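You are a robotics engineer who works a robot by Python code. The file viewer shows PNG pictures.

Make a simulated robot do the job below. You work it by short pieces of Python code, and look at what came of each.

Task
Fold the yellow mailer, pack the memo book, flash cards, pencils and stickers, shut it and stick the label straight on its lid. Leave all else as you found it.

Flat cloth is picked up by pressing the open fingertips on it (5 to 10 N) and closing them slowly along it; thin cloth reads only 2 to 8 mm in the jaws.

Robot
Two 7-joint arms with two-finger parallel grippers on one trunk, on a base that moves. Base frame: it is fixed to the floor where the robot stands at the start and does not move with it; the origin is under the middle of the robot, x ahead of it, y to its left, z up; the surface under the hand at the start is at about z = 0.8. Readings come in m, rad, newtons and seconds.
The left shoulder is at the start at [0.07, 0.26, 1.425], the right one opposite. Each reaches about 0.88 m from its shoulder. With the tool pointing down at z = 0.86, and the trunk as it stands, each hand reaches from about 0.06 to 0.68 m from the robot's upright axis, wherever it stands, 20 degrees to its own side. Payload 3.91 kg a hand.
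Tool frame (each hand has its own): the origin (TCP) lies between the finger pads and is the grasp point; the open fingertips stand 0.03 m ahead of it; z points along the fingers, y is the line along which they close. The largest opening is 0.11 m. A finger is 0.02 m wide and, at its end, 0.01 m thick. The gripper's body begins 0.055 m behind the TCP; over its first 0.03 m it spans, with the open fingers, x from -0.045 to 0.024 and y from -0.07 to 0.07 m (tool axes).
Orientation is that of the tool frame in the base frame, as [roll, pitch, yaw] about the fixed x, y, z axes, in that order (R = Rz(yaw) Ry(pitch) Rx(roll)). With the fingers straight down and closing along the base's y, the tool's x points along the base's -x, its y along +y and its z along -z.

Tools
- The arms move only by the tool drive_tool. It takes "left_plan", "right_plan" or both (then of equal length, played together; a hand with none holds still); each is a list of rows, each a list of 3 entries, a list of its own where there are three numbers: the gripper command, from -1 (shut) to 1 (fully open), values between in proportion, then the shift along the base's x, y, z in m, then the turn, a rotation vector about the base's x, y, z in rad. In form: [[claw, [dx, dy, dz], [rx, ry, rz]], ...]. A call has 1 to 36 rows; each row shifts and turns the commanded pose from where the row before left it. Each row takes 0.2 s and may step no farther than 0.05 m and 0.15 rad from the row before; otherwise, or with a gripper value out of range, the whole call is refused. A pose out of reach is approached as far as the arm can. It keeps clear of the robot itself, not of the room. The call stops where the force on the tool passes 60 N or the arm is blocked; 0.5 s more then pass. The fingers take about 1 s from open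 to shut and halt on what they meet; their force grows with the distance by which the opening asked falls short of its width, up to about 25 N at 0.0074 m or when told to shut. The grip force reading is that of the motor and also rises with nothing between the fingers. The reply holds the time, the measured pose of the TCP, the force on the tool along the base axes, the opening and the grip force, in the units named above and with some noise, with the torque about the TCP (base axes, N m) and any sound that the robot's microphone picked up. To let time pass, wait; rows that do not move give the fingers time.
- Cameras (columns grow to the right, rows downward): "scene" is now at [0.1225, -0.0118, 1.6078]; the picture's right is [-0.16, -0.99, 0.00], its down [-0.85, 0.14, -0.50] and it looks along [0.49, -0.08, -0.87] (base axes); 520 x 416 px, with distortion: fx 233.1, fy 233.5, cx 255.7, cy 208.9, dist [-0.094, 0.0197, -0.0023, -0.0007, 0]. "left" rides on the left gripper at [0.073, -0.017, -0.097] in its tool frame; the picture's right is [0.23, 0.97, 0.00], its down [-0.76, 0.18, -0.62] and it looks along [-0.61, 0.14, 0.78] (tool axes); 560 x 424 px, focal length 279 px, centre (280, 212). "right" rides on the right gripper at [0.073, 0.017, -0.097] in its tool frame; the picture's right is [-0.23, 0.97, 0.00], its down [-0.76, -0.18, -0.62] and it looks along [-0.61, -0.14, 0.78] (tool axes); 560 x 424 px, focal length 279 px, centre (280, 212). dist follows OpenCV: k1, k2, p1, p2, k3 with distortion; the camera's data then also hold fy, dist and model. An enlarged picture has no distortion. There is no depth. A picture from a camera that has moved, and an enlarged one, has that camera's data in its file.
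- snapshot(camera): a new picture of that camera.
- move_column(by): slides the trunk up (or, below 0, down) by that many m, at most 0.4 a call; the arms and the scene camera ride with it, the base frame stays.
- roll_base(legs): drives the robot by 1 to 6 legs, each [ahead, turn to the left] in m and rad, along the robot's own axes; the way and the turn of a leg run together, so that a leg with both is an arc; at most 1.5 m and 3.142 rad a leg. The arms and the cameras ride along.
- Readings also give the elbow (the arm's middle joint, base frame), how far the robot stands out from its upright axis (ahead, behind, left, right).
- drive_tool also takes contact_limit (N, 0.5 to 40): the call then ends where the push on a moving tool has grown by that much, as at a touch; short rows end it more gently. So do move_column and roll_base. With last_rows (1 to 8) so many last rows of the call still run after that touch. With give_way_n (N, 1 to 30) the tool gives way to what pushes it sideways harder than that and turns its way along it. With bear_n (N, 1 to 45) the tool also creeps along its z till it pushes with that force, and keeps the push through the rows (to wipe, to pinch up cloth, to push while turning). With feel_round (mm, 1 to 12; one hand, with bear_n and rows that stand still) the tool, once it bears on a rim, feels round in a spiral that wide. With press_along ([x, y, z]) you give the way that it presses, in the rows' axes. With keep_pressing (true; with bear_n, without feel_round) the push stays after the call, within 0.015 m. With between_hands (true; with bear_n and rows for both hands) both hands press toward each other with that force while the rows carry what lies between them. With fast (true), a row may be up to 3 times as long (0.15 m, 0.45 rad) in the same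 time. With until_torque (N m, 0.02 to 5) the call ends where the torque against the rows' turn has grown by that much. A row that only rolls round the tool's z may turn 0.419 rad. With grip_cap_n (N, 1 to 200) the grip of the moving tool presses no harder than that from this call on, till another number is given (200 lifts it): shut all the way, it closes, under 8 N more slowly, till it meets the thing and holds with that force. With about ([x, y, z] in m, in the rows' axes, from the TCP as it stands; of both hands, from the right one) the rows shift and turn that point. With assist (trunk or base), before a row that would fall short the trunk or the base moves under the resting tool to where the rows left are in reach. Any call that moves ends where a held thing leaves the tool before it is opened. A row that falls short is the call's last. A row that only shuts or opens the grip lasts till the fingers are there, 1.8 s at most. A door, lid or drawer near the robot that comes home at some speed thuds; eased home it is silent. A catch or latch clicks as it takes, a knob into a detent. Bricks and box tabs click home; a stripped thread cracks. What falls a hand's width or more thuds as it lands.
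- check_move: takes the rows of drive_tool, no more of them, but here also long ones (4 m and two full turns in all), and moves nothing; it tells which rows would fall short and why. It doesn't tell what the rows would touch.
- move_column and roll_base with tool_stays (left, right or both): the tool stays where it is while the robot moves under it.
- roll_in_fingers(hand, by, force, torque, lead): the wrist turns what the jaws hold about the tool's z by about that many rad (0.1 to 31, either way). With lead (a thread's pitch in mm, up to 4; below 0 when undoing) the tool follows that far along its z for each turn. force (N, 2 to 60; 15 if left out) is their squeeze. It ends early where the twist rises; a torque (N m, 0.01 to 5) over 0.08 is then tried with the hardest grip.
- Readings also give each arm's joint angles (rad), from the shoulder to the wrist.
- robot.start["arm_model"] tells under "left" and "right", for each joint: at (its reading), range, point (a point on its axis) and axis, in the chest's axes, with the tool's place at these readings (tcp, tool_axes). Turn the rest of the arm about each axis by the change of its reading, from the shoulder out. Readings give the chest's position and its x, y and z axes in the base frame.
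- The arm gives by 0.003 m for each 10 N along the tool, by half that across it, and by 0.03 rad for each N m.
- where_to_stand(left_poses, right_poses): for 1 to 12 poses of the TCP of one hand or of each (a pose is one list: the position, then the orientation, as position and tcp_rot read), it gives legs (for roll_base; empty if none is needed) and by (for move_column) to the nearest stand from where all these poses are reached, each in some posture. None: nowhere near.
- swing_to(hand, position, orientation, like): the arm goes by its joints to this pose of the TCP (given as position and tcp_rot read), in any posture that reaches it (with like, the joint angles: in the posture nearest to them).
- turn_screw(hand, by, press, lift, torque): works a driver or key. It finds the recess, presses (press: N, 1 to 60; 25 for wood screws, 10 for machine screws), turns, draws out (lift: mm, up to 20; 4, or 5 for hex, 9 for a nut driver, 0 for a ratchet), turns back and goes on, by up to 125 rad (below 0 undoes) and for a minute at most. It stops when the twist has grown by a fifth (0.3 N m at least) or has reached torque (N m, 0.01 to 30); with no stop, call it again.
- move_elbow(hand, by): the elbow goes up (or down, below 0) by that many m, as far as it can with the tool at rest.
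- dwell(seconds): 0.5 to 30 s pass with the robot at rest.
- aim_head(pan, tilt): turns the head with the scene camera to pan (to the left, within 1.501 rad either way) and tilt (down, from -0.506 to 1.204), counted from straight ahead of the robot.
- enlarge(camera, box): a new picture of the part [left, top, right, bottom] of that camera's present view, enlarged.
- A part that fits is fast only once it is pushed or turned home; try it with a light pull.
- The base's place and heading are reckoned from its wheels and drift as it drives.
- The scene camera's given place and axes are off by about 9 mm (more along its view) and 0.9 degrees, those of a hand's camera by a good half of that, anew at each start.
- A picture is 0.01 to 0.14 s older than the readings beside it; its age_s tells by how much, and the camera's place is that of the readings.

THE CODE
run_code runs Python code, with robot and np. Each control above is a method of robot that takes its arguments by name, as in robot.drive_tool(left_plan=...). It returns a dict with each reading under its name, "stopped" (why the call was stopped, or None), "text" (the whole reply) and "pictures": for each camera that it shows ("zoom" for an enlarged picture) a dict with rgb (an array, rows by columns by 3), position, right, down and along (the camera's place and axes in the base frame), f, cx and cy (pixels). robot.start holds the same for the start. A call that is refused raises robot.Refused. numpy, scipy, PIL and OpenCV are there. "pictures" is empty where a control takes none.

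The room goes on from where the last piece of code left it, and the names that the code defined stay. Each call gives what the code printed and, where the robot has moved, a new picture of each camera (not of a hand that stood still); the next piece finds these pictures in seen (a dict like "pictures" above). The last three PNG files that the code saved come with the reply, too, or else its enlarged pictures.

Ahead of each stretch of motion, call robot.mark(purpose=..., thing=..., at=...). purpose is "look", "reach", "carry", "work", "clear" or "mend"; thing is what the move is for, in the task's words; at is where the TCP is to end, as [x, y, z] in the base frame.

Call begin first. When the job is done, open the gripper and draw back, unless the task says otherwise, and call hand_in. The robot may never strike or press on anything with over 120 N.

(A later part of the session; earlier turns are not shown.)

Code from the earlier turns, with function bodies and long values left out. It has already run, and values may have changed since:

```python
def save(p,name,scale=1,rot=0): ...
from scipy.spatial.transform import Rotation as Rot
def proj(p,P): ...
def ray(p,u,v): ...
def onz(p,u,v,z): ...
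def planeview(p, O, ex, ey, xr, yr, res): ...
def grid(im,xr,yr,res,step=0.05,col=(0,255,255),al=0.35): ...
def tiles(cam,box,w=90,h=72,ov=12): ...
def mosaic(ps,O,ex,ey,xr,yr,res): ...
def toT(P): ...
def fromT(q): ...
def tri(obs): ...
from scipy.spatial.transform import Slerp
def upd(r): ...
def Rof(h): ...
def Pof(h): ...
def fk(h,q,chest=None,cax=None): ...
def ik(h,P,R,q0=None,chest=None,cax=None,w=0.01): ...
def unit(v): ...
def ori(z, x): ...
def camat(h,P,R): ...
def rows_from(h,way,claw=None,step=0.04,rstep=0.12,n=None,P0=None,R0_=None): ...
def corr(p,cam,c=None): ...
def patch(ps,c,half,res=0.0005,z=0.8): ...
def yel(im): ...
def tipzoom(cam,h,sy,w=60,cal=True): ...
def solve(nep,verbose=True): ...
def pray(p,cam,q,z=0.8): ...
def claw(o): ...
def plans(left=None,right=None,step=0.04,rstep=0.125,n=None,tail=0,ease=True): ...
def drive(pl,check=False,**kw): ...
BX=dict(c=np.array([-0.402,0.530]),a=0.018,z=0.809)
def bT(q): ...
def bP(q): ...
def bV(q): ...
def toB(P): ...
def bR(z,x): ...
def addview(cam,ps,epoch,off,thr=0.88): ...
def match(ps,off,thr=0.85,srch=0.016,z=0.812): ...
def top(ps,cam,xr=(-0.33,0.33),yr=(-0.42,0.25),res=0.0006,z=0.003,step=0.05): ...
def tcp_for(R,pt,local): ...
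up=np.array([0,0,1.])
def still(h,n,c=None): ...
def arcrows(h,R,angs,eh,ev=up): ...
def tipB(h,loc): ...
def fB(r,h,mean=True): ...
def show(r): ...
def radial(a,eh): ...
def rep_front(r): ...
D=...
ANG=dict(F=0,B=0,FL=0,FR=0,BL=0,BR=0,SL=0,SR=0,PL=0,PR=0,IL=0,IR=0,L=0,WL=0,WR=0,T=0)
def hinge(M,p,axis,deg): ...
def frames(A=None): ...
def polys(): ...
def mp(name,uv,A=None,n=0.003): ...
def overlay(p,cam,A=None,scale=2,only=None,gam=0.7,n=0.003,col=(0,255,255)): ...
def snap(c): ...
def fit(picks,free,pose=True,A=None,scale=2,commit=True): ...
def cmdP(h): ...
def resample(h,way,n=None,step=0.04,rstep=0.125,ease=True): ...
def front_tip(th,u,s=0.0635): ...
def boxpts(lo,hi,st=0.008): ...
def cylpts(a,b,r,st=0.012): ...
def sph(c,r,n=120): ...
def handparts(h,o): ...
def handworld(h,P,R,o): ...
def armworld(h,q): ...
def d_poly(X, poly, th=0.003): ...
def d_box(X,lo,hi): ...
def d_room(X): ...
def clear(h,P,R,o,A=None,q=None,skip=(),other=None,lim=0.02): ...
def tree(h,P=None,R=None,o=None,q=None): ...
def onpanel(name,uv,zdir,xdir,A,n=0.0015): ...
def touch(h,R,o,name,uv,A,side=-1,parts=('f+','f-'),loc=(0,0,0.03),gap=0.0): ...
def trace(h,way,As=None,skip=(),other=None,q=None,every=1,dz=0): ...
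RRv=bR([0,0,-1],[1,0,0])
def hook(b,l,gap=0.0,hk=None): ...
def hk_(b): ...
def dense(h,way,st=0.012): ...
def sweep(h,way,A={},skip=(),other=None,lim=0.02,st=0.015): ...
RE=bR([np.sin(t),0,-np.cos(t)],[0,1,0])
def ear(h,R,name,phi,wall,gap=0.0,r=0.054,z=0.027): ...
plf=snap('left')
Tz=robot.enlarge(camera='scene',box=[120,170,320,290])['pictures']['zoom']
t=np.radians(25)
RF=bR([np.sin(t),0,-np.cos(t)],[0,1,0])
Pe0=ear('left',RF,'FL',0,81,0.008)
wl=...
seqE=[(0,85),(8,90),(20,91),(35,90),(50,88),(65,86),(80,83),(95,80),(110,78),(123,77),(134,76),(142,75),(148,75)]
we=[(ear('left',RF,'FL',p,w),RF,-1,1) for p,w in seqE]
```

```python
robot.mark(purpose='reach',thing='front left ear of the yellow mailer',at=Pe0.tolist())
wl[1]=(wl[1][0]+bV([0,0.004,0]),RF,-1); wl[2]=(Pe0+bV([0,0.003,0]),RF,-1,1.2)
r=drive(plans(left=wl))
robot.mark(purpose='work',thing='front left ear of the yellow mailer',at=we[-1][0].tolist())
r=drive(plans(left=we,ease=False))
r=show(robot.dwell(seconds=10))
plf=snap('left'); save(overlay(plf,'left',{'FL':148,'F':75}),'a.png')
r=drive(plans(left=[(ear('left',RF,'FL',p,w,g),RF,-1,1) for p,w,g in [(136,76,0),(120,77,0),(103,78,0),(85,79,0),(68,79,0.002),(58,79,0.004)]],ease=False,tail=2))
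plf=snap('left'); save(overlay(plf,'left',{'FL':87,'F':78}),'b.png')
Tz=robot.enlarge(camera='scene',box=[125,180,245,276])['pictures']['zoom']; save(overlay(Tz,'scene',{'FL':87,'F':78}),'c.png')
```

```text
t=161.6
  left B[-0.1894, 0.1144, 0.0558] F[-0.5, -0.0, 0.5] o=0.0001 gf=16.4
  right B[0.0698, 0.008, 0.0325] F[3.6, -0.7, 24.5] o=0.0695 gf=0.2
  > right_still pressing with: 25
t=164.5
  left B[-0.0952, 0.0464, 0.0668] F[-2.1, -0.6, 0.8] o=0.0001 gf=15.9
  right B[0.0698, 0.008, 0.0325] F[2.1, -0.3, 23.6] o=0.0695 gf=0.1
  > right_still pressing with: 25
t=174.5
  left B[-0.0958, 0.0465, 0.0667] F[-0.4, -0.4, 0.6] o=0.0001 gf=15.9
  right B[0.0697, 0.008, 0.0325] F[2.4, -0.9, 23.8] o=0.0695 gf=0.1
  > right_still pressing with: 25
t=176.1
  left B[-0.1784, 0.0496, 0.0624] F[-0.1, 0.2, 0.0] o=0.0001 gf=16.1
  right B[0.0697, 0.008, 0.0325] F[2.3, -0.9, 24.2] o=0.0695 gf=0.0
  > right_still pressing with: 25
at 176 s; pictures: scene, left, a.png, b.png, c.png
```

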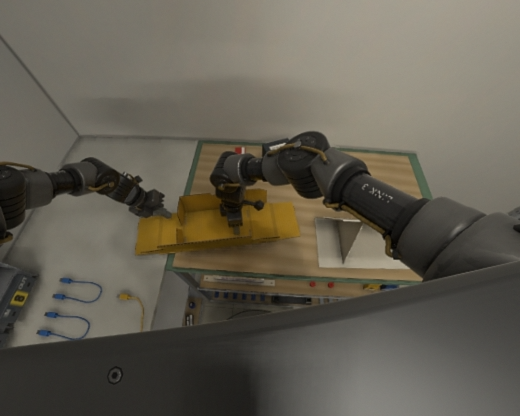

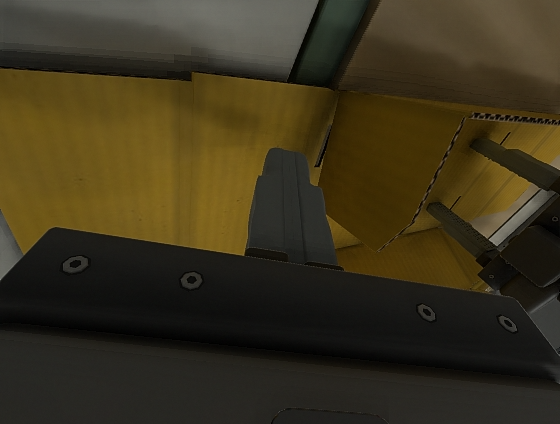

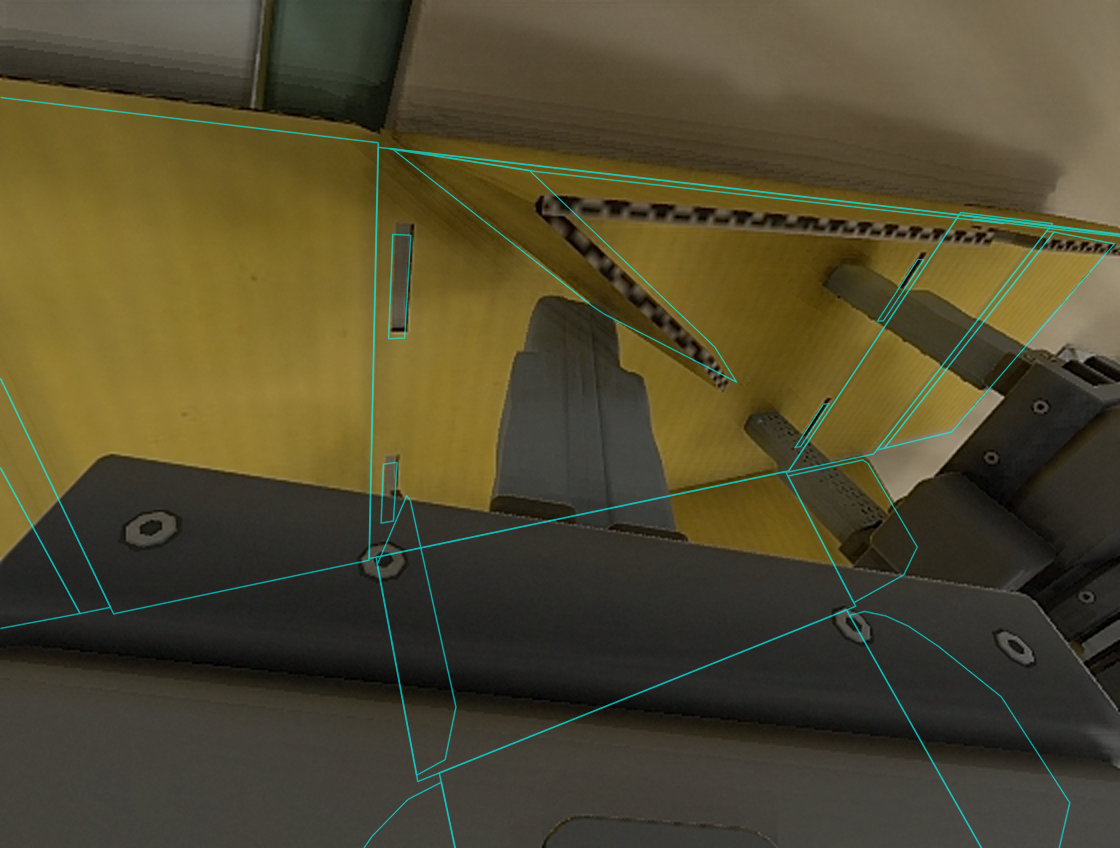

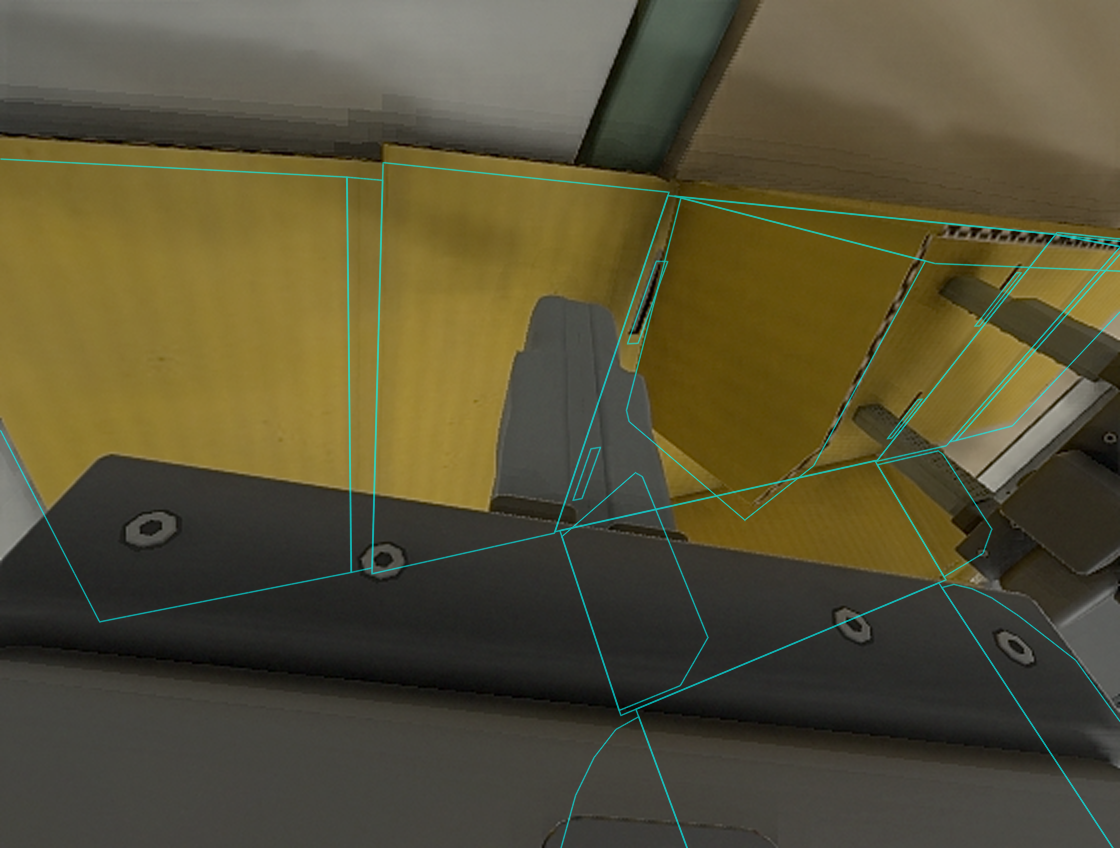

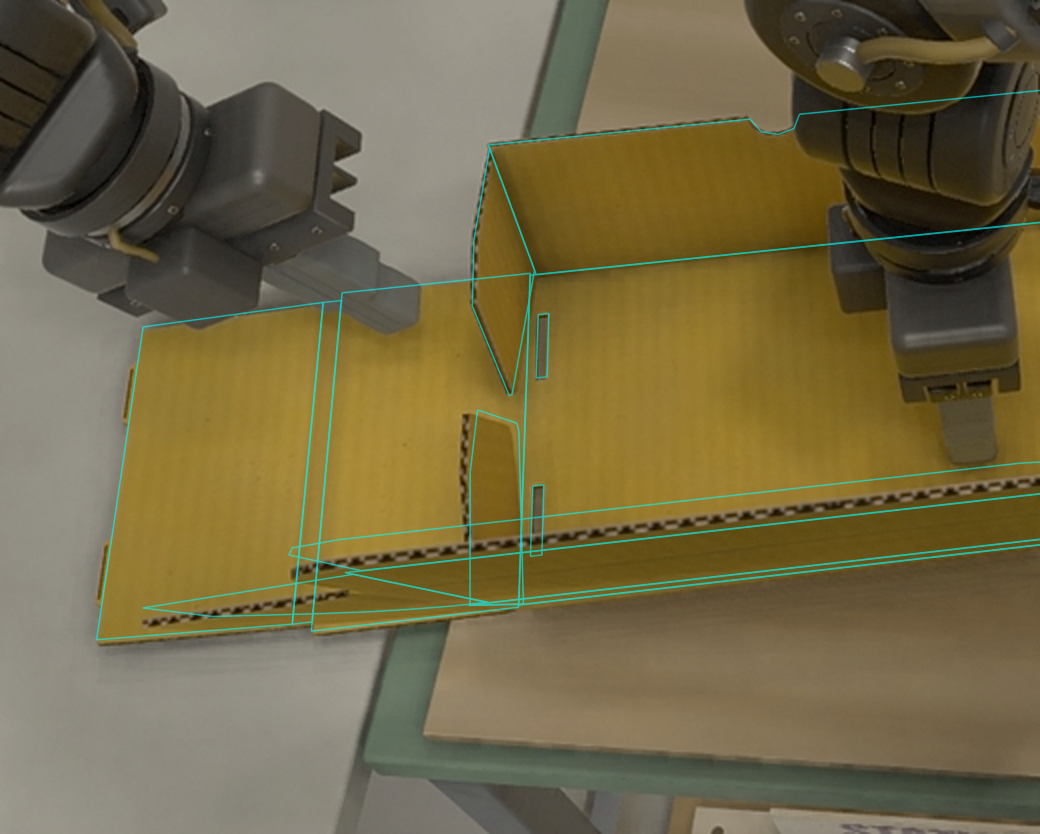

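```python
ANG.update(B=68,BL=90,F=78,FL=87)
RS=bR([0,0,-1],[-1,0,0]); VS=0.010
PLs=bP([-0.2935-0.010-0.005,VS,0.030+0.003])
PRg=bP([0.045,0.086,0.072])
P=Pof('right')
wr=[(P+0.02*up,RRv,None,2),(bP([0.06,0.015,0.135]),RRv),(PRg+0.08*up,RRv,claw(0.05))]
wl=[(bP([-0.24,0.035,0.1]),Slerp([0,1],Rot.from_matrix([RF,RS]))(0.4).as_matrix(),-1),(PLs+0.08*up,RS,-1)]
sweep('left',wl); sweep('right',wr,skip=('base',))
robot.mark(purpose='reach',thing='left side wall of the yellow mailer',at=PLs.tolist())
r=drive(plans(left=wl,right=wr),check=True)
r=show(robot.move_column(by=-0.08))
plf=snap('left'); save(overlay(plf,'left'),'b.png'); pr=snap('right'); save(overlay(pr,'right'),'a.png')
```

```text
left ik 0.000 q [ 1.3   0.72 -1.88  1.35 -1.06 -0.09  0.61] []
right ik 0.000 q [ 1.38 -0.37 -2.24  0.51 -1.09  0.41  1.07] []
t=180.5
  left B[-0.3069, 0.0101, 0.1127] F[0.6, -0.4, 0.0] o=0.0001 gf=15.9
  right B[0.0439, 0.0834, 0.1504] F[0.1, 0.3, 0.5] o=0.0503 gf=0.2
t=182.0
  left B[-0.3074, 0.0114, 0.0338] F[0.6, -0.4, -0.9] o=0.0001 gf=16.6
  right B[0.0459, 0.0847, 0.0683] F[-0.1, -0.6, -0.8] o=0.0503 gf=0.0
at 182 s; pictures: scene, right, left, b.png, a.png
```

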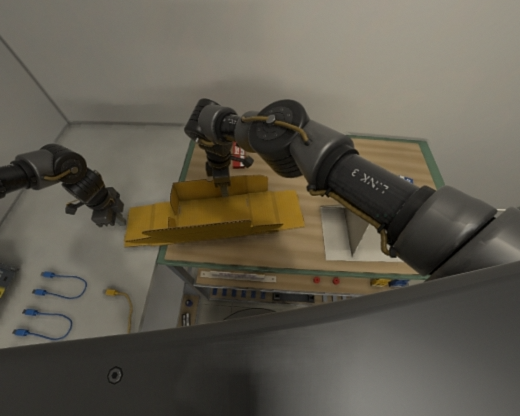

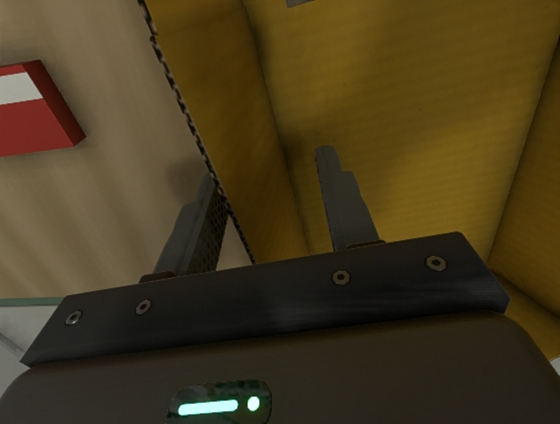

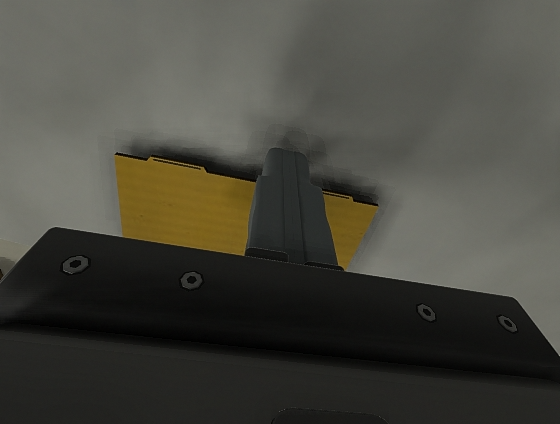

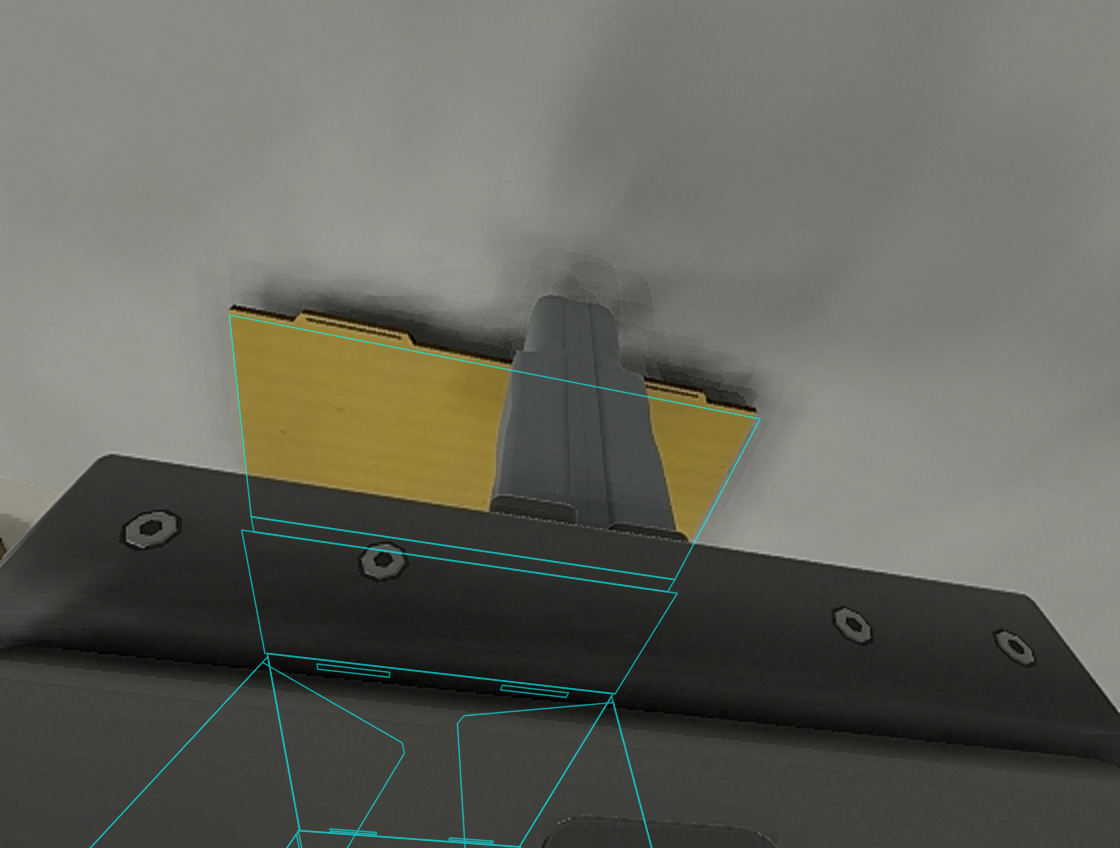

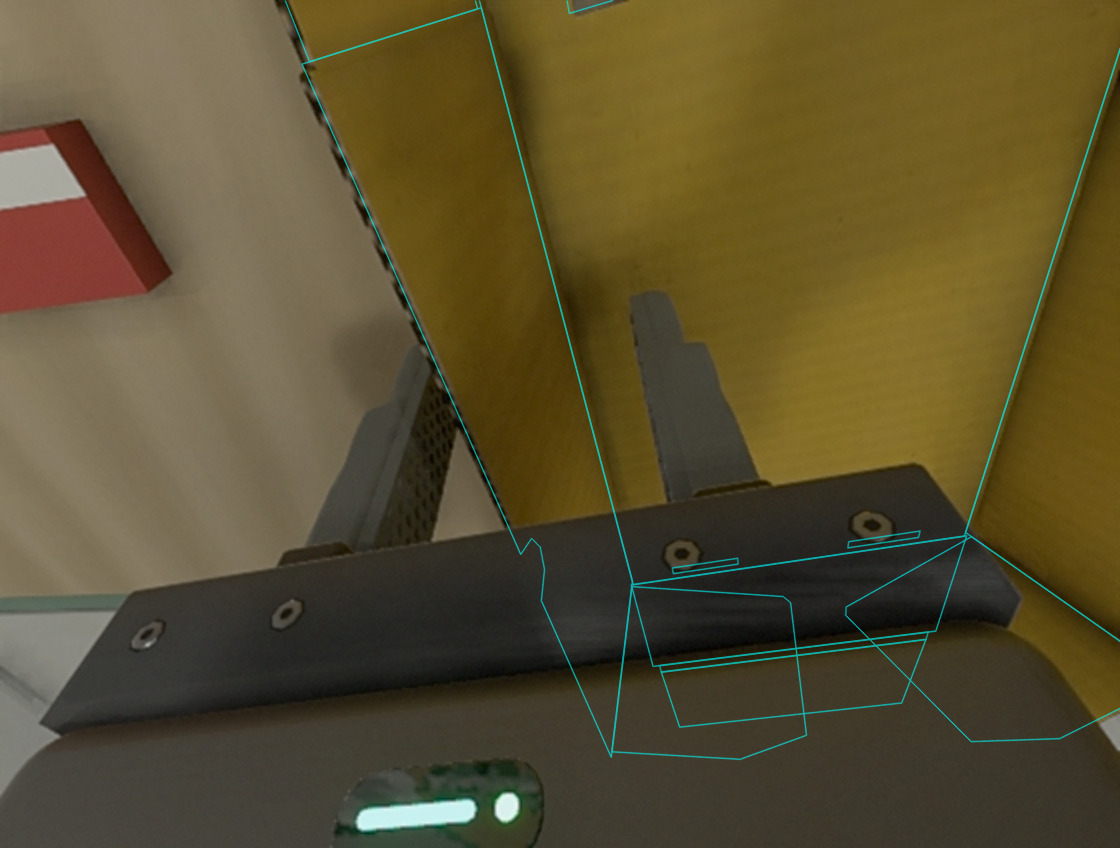

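```python
r=drive(plans(left=[(bP([-0.3095,VS,0.0315]),RS,-1,1)],right=[(bP([0.045,0.0803,0.070]),RRv,claw(0.03),2)],ease=False))
r=drive({'right_plan':still('right',1,-1)})
r=drive({'right_plan':still('right',4,-1)},bear_n=13,keep_pressing=True)
r=drive({'left_plan':[[-1,[0,0,-0.0015],[0,0,0]]]*8},contact_limit=2.5)
ANG['F']=90
print(tipB('left',[-0.01,0,0.03]))
plf=snap('left'); save(overlay(plf,'left'),'b.png'); pr=snap('right'); save(overlay(pr,'right'),'a.png')
Tz=robot.enlarge(camera='scene',box=[110,160,310,280])['pictures']['zoom']; save(overlay(Tz,'scene'),'c.png')
```

```text
t=183.0
  left B[-0.3093, 0.0107, 0.0302] F[0.4, 0.4, -0.4] o=0.0001 gf=16.3
  right B[0.0449, 0.0804, 0.0706] F[0.1, -0.7, 0.3] o=0.0302 gf=0.0
t=183.8
  left B[-0.3093, 0.0106, 0.0303] F[0.2, 0.6, 0.4] o=0.0001 gf=16.4
  right B[0.0449, 0.0801, 0.0706] F[-0.0, -0.3, 0.4] o=0.0027 gf=24.6
t=184.8
  left B[-0.3094, 0.0097, 0.0306] F[-0.2, -0.1, 0.0] o=0.0001 gf=16.4
  right B[0.0449, 0.0804, 0.0705] F[0.6, -1.0, 11.0] o=0.0027 gf=25.1
  > right_still pressing with: 13
t=187.2 STOP: stopped in row 8 (left hand): the force on the tool changed by as much as was asked; the commanded pose now lies on the row's line, as far along as th
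  left B[-0.3086, 0.0097, 0.0205] F[-0.6, -0.4, 0.8] o=0.0001 gf=16.2
  right B[0.0449, 0.0804, 0.0704] F[-0.7, -1.0, 13.5] o=0.0027 gf=25.4
  > right_still pressing with: 13
[-0.298  0.01  -0.009]
at 187 s; pictures: scene, right, left, b.png, a.png, c.png
```

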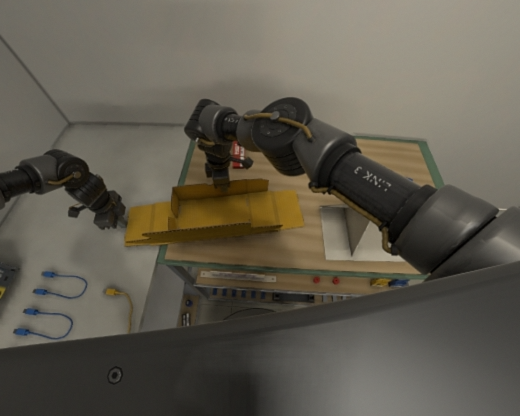

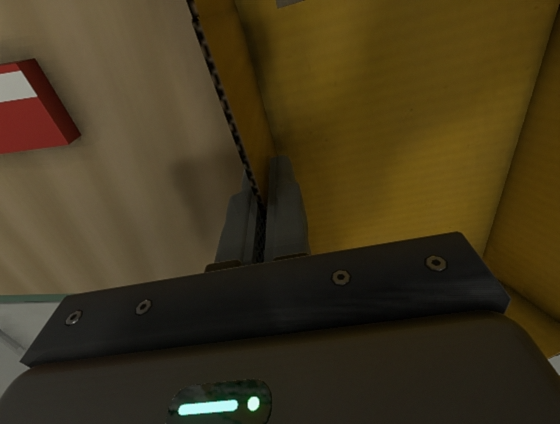

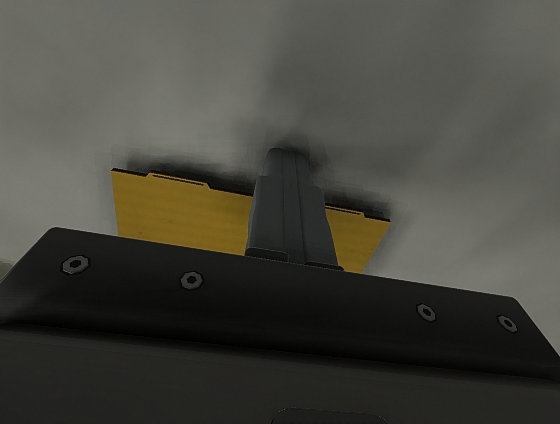

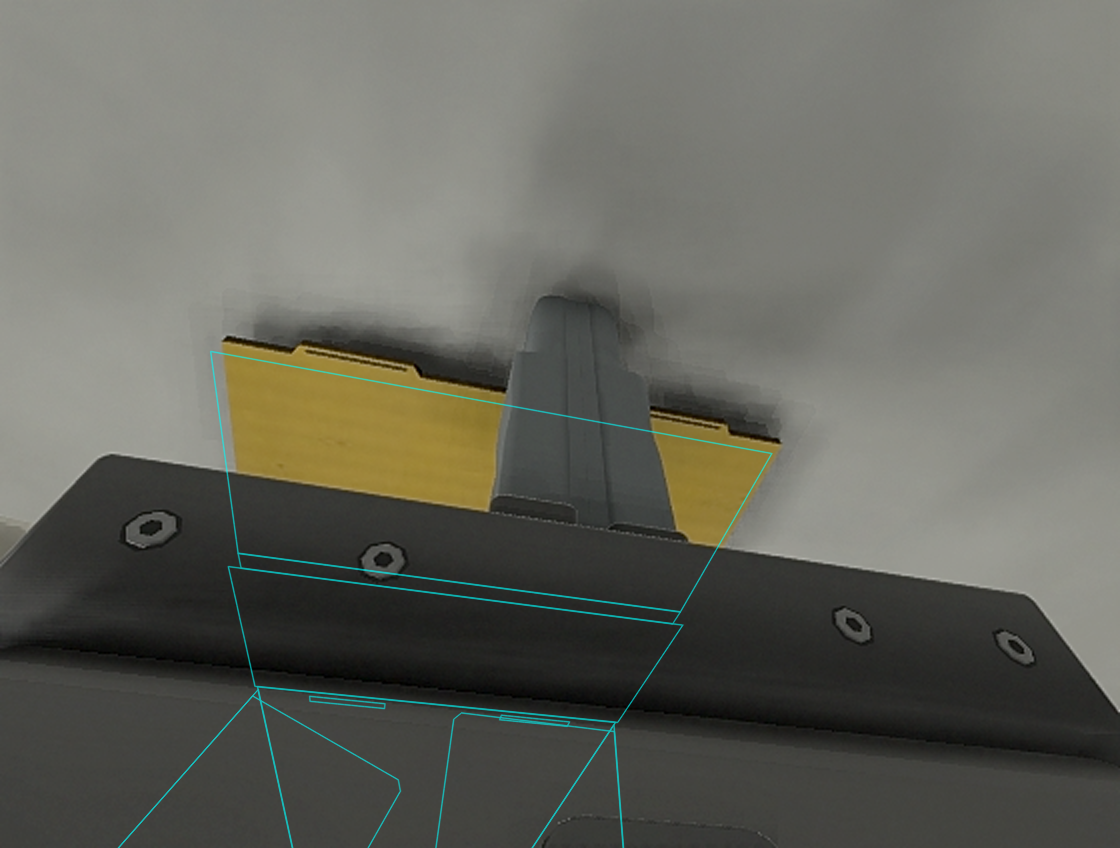

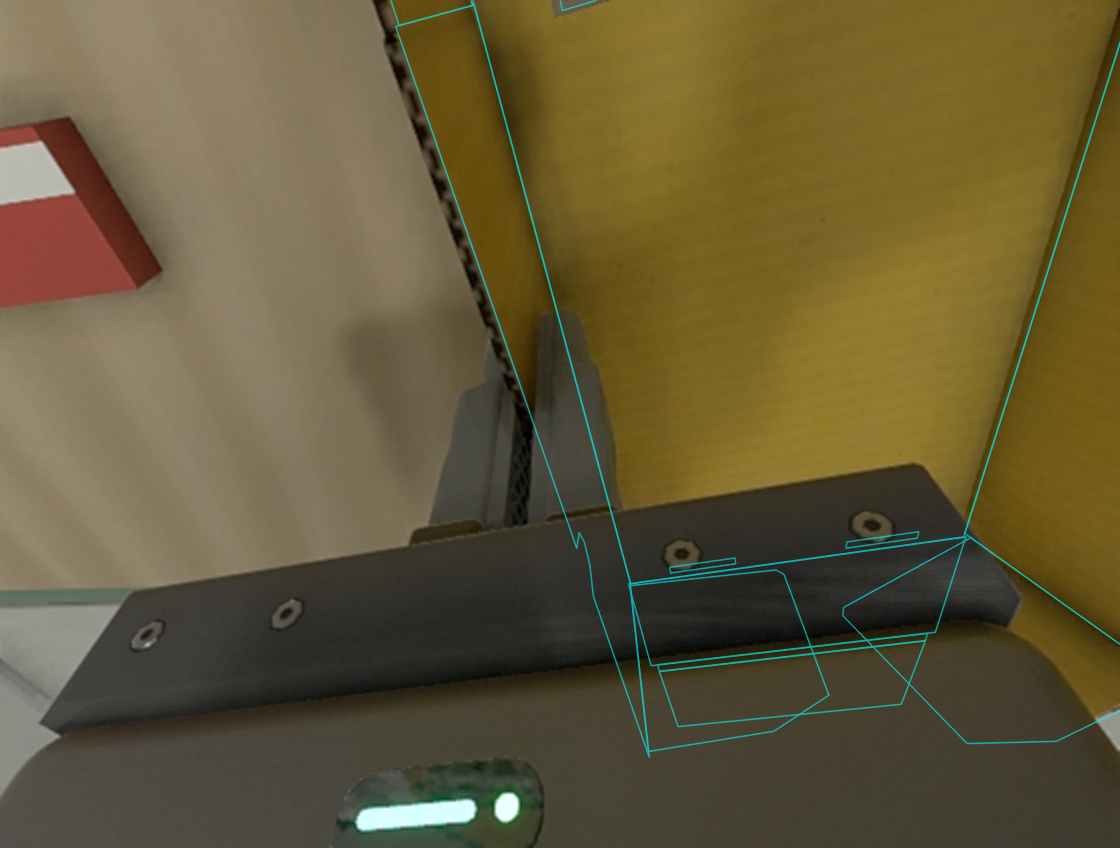

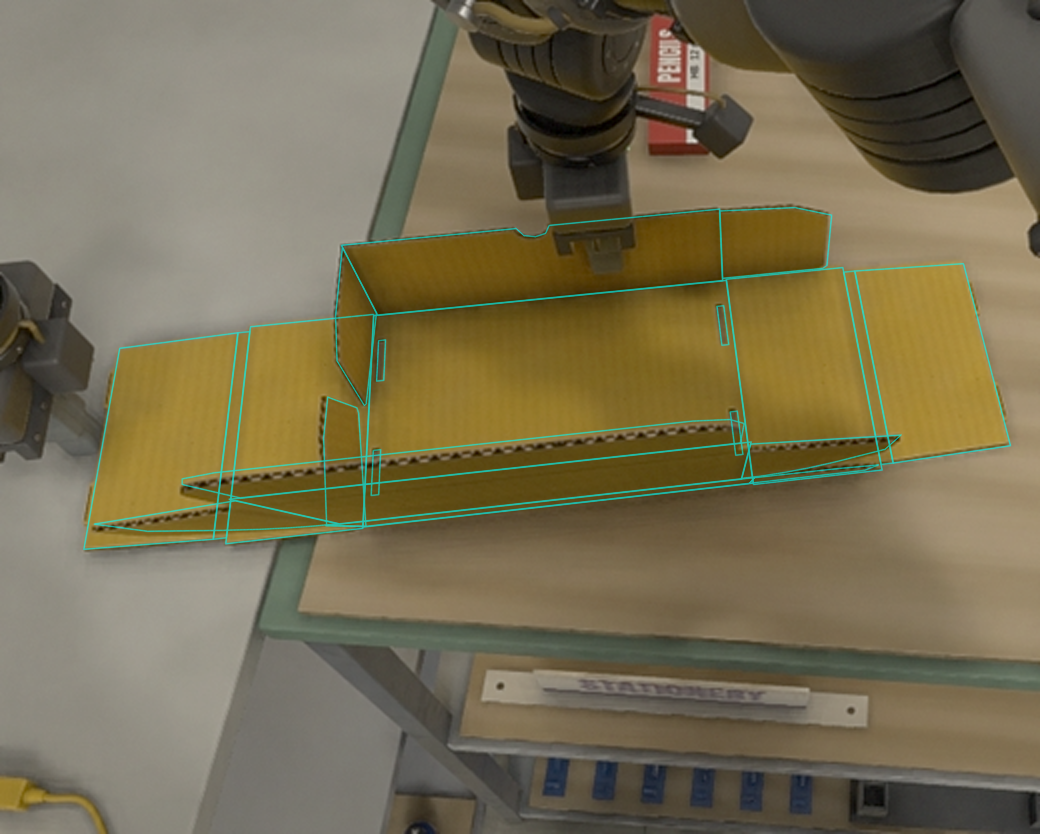

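```python
BX['c']=bT([-0.0005,0.0015,0])[:2]; BX['a']-=0.003
RS=bR([0,0,-1],[-1,0,0])
robot.mark(purpose='work',thing='left side wall of the yellow mailer',at=bP([-0.105,0.01,0.06]).tolist())
eu=bV([1,0,0]); ev_=bV([0,1,0])
r=drive({'left_plan':[[-1,(0.0012*eu+0.0004*up).tolist(),[0,0,0]]]*2+[[-1,(0.0012*eu).tolist(),[0,0,0]]]*6},contact_limit=2.5)
print(np.round(tipB('left',[-0.01,0,0.03]),4).tolist())
```

```text
t=188.3 STOP: stopped in row 3 (left hand): the force on the tool changed by as much as was asked; the commanded pose now lies on the row's line, as far along as th
  left B[-0.3072, 0.0069, 0.0213] F[0.8, 0.0, 0.7] o=0.0001 gf=16.1
  right B[0.0452, 0.079, 0.0703] F[-0.0, -0.7, 11.2] o=0.0027 gf=25.1
  > right_still pressing with: 13
[-0.2971, 0.0071, -0.0087]
at 188 s; pictures: scene
```

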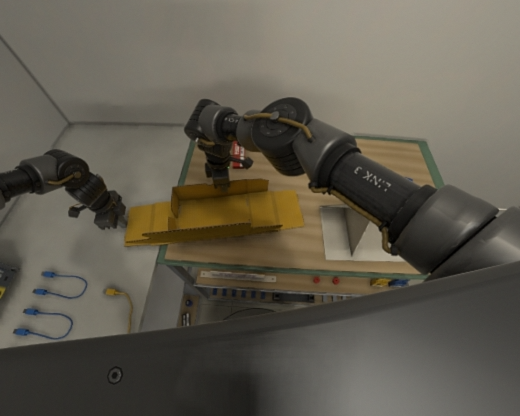

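```python
D['Hi']=0.0812
def slide(h,P,R,o,name,A,dirv,parts=('f+','f-'),back=0.04,gap=0.0):
    """move P along dirv until the fingers just touch the panel"""
    M=frames(A)[name]; Q=polys()[name]; hp=handparts(h,o); X0=np.vstack([hp[k] for k in parts])@R.T
    s=-back
    for _ in range(60):
        d=d_poly((toB(X0+P+s*dirv)-M[:3,3])@M[:3,:3],Q).min()-gap
        if d<0.00015 or s>back: break
        s+=max(d*0.9,0.0001)
    return P+s*dirv
def boxpts(lo,hi,st=0.008):
    g=[np.linspace(a,b,max(2,int(np.ceil((b-a)/st))+1)) for a,b in zip(lo,hi)]
    X=np.stack(np.meshgrid(*g,indexing='ij'),-1).reshape(-1,3)
    return X[(np.isclose(X,lo)|np.isclose(X,hi)).any(1)]
from functools import lru_cache
_hp=handparts
@lru_cache(None)
def _hpc(h,o):
    d=_hp(h,o); g=o/2
    for nm,t in (('f+',1),('f-',-1)):
        y=sorted([t*g,t*(g+0.01)]); d[nm]=np.vstack([d[nm],boxpts([-0.01,y[0],0.002],[0.01,y[1],0.03],0.0012)])
    return d
def handparts(h,o): return _hpc(h,round(float(o),3))
def SA(n,S,T): return {'S'+n:S,'P'+n:T/2,'I'+n:T/2}
def rolled(s,roll,tilt):
    # s=-1 left side; roll 0: camera outward, 90: camera on the far side; tilt: hand leans outward
    a=np.radians(roll); t=np.radians(tilt)
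    R=np.array(Rot.from_rotvec([0,s*t,0]).as_matrix())
    return bR(R@[0,0,-1],R@[s*np.cos(a),np.sin(a),0])
def raise_pose(h,s,S,T,m,roll,tilt,v=0.008):
    n='L' if s<0 else 'R'; A=SA(n,S,T); R=rolled(s,roll,tilt)
    c=mp('I'+n,(s*0.2962,v),A,0)[0]
    P=tcp_for(R,bP(c+[s*0.01,0,-m]),[0,0,0.03])
    return slide(h,P,R,0,'I'+n,A,-s*eu),R,-1,1
seqA=[(0.5,8,.0085,0,0),(2,14,.008,0,0),(5,18,.008,0,0),(10,20,.008,0,0),(17,21,.008,0,0),(25,21,.008,0,0),(33,20,.0095,4,0),(41,18,.012,14,0),(49,17,.015,27,0),(57,16,.018,40,0),(65,15,.02,53,0),(73,15,.02,66,0),(80,15,.02,78,0),(85,15,.02,86,0),(88,15,.02,90,0)]
wa=[raise_pose('left',-1,*x) for x in seqA]
print([np.round(toB(w[0]+w[1]@[0,0,0.03])[[0,2]],4).tolist() for w in wa])
trace('left',wa,[SA('L',x[0],x[1]) for x in seqA],skip=('IL',),other=tree('right'),every=3)
pl=plans(left=wa[:7],ease=False,tail=2)
r=drive(pl,check=True)
A=SA('L',33,20)
plf=snap('left'); save(overlay(plf,'left',A),'b.png')
Tz=robot.enlarge(camera='scene',box=[90,150,270,280])['pictures']['zoom']; save(overlay(Tz,'scene',A),'c.png')
```

```text
[[-0.3057, 0.0049], [-0.3037, 0.0187], [-0.3004, 0.0332], [-0.2951, 0.0503], [-0.2863, 0.0708], [-0.2742, 0.0914], [-0.2613, 0.1076], [-0.248, 0.1202], [-0.2317, 0.131], [-0.2129, 0.1393], [-0.1921, 0.146], [-0.1681, 0.1521], [-0.1477, 0.1547], [-0.1333, 0.155], [-0.1247, 0.1545]]
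0 [ 1.32  0.72 -1.89  1.36 -1.06 -0.09  0.62] err 0.000 elb [-0.81  0.26  1.23] [(8, 'f+', 'side'), (8, 'f-', 'side')]
3 [ 1.4   0.75 -1.86  1.48 -1.15 -0.09  0.7 ] err 0.000 elb [-0.82  0.26  1.25] []
6 [ 1.5   0.73 -1.83  1.61 -1.27 -0.06  0.78] err 0.000 elb [-0.81  0.27  1.28] []
9 [ 1.59  0.64 -1.86  1.69 -1.29 -0.02  0.32] err 0.000 elb [-0.79  0.3   1.31] []
12 [ 1.64  0.5  -1.89  1.72 -1.28  0.02 -0.18] err 0.000 elb [-0.75  0.33  1.33] []
14 [ 1.65  0.44 -1.91  1.71 -1.26  0.03 -0.34] err 0.000 elb [-0.73  0.34  1.33] []
t=190.8
  left B[-0.2615, 0.0082, 0.1371] F[0.2, 0.2, -0.1] o=0.0001 gf=16.2
  right B[0.0452, 0.079, 0.0702] F[0.4, -1.3, 12.2] o=0.0025 gf=25.0
  > right_still pressing with: 13
at 191 s; pictures: scene, left, b.png, c.png
```

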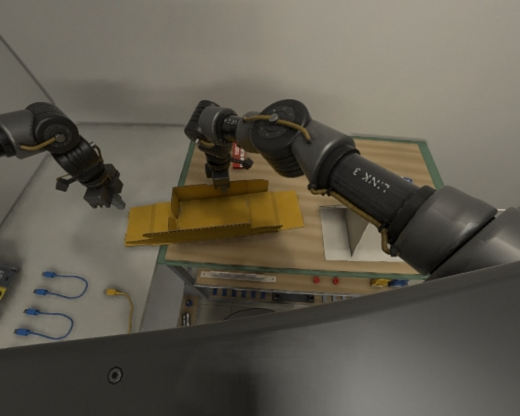

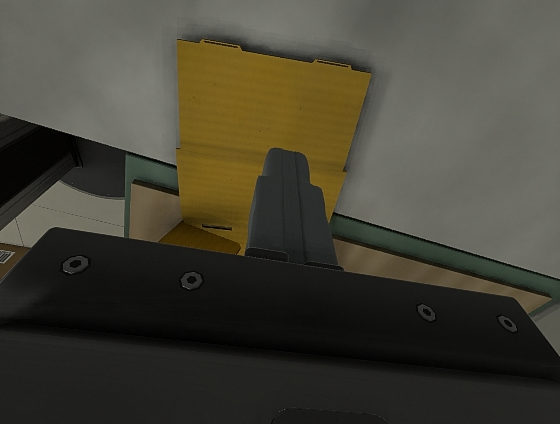

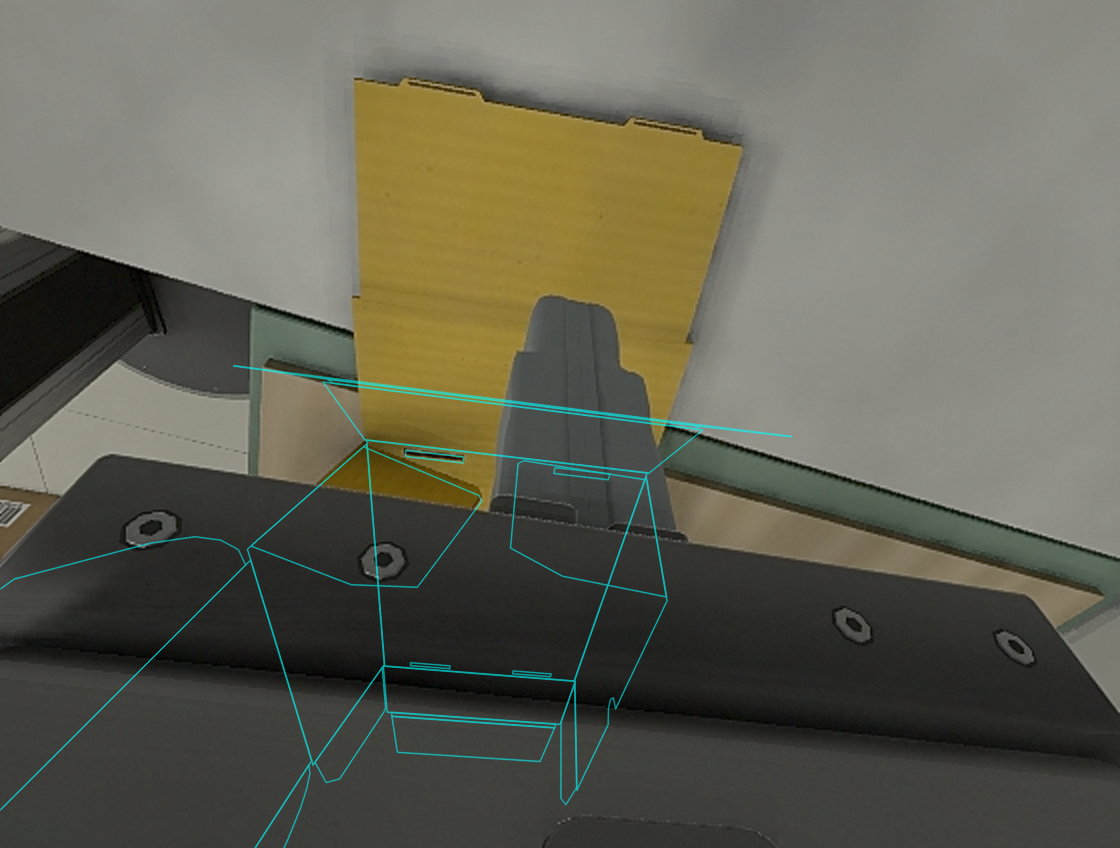

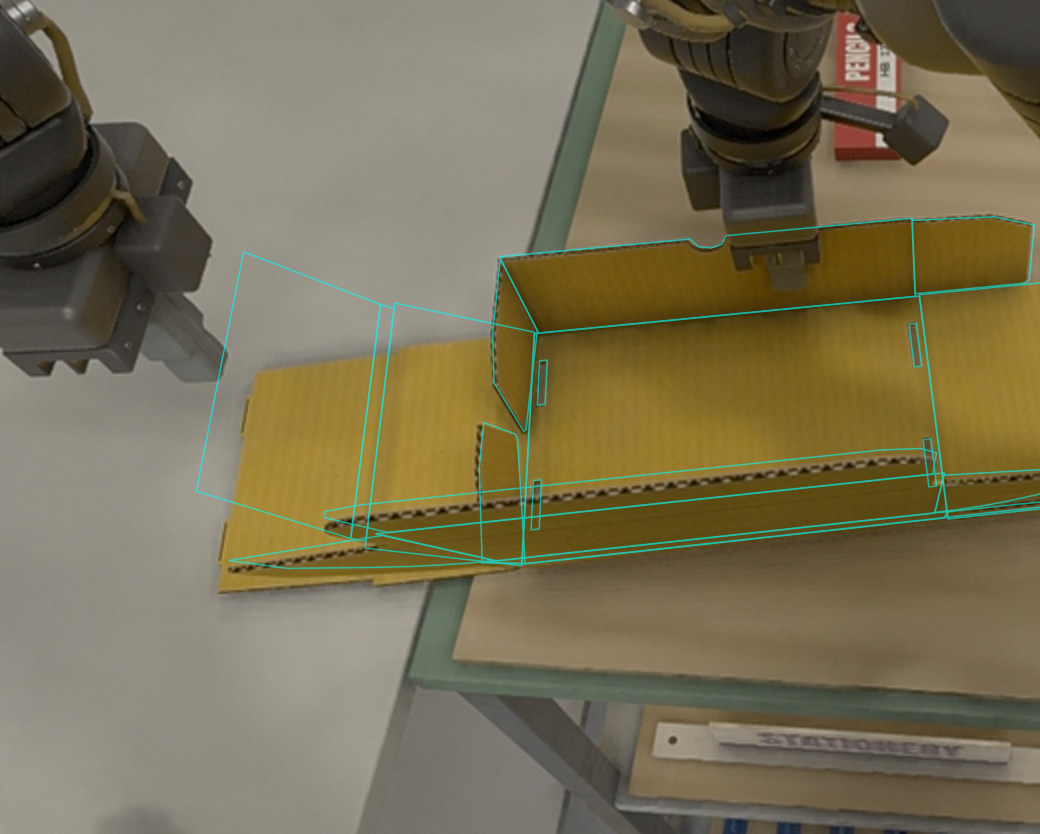

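```python
D['Hi']=0.0785
robot.mark(purpose='mend',thing='left side wall of the yellow mailer',at=bP([-0.304,0.008,0.022]).tolist())
r=drive(plans(left=[(bP([-0.309,0.008,0.055]),RS,-1),(bP([-0.309,0.008,0.0225]),RS,-1,2)]))
r=drive({'left_plan':still('left',6)},bear_n=6,press_along=eu.tolist(),keep_pressing=True)
print(np.round(tipB('left',[-0.01,0,0.03]),4).tolist(),fB(r,'left',False))
```

```text
t=192.4
  left B[-0.3085, 0.0092, 0.0211] F[-0.4, 0.0, 0.0] o=0.0001 gf=16.4
  right B[0.0452, 0.0791, 0.0702] F[0.3, -1.4, 12.0] o=0.0025 gf=25.5
  > right_still pressing with: 13
t=193.9
  left B[-0.3034, 0.0079, 0.0213] F[-2.6, 0.2, 0.1] o=0.0001 gf=16.3
  right B[0.0452, 0.0791, 0.0702] F[1.1, -1.4, 12.4] o=0.0025 gf=25.5
  > left_still pressing with: 6
  > right_still pressing with: 13
[-0.2935, 0.008, -0.0087] [-5.054 -0.172  0.1  ]
at 194 s; pictures: scene, left
```

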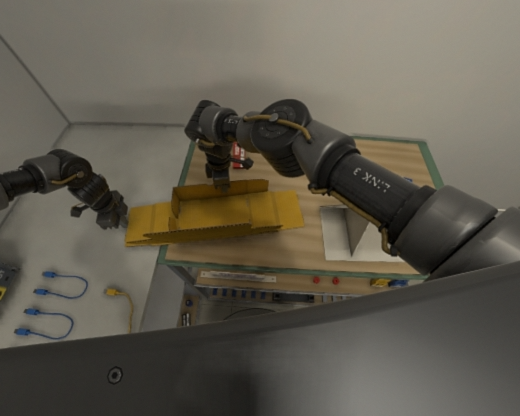

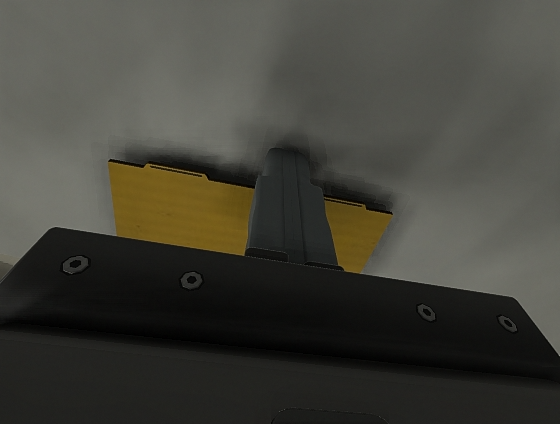

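```python
pts=np.array([bP(mp('IL',(-0.2935,0.008),SA('L',S,T),0)[0]) for S,T in [(0,0),(0.2,1),(0.6,3),(1.2,5.5),(2.2,8),(3.5,11),(5,13.5),(6.5,15.5)]])
rows=[[-1,d.tolist(),[0,0,0]] for d in np.diff(pts,axis=0)]+still('left',2)
r=drive({'left_plan':rows},bear_n=5.5,press_along=eu.tolist(),keep_pressing=True)
print(np.round(tipB('left',[-0.01,0,0.03]),4).tolist(),toB(pts[-1]))
A=SA('L',6.5,15.5)
plf=snap('left'); save(overlay(plf,'left',A),'b.png')
Tz=robot.enlarge(camera='scene',box=[100,180,200,260])['pictures']['zoom']; save(overlay(Tz,'scene',A),'c.png')
```

```text
t=195.9
  left B[-0.2982, 0.0083, 0.0631] F[-3.0, -0.7, 0.5] o=0.0001 gf=16.2
  right B[0.0454, 0.0792, 0.0702] F[1.5, -1.3, 12.6] o=0.0027 gf=24.6
  > left_still pressing with: 5.5
  > right_still pressing with: 13
[-0.2882, 0.0084, 0.0331] [-0.288  0.008  0.041]
at 196 s; pictures: scene, left, b.png, c.png
```

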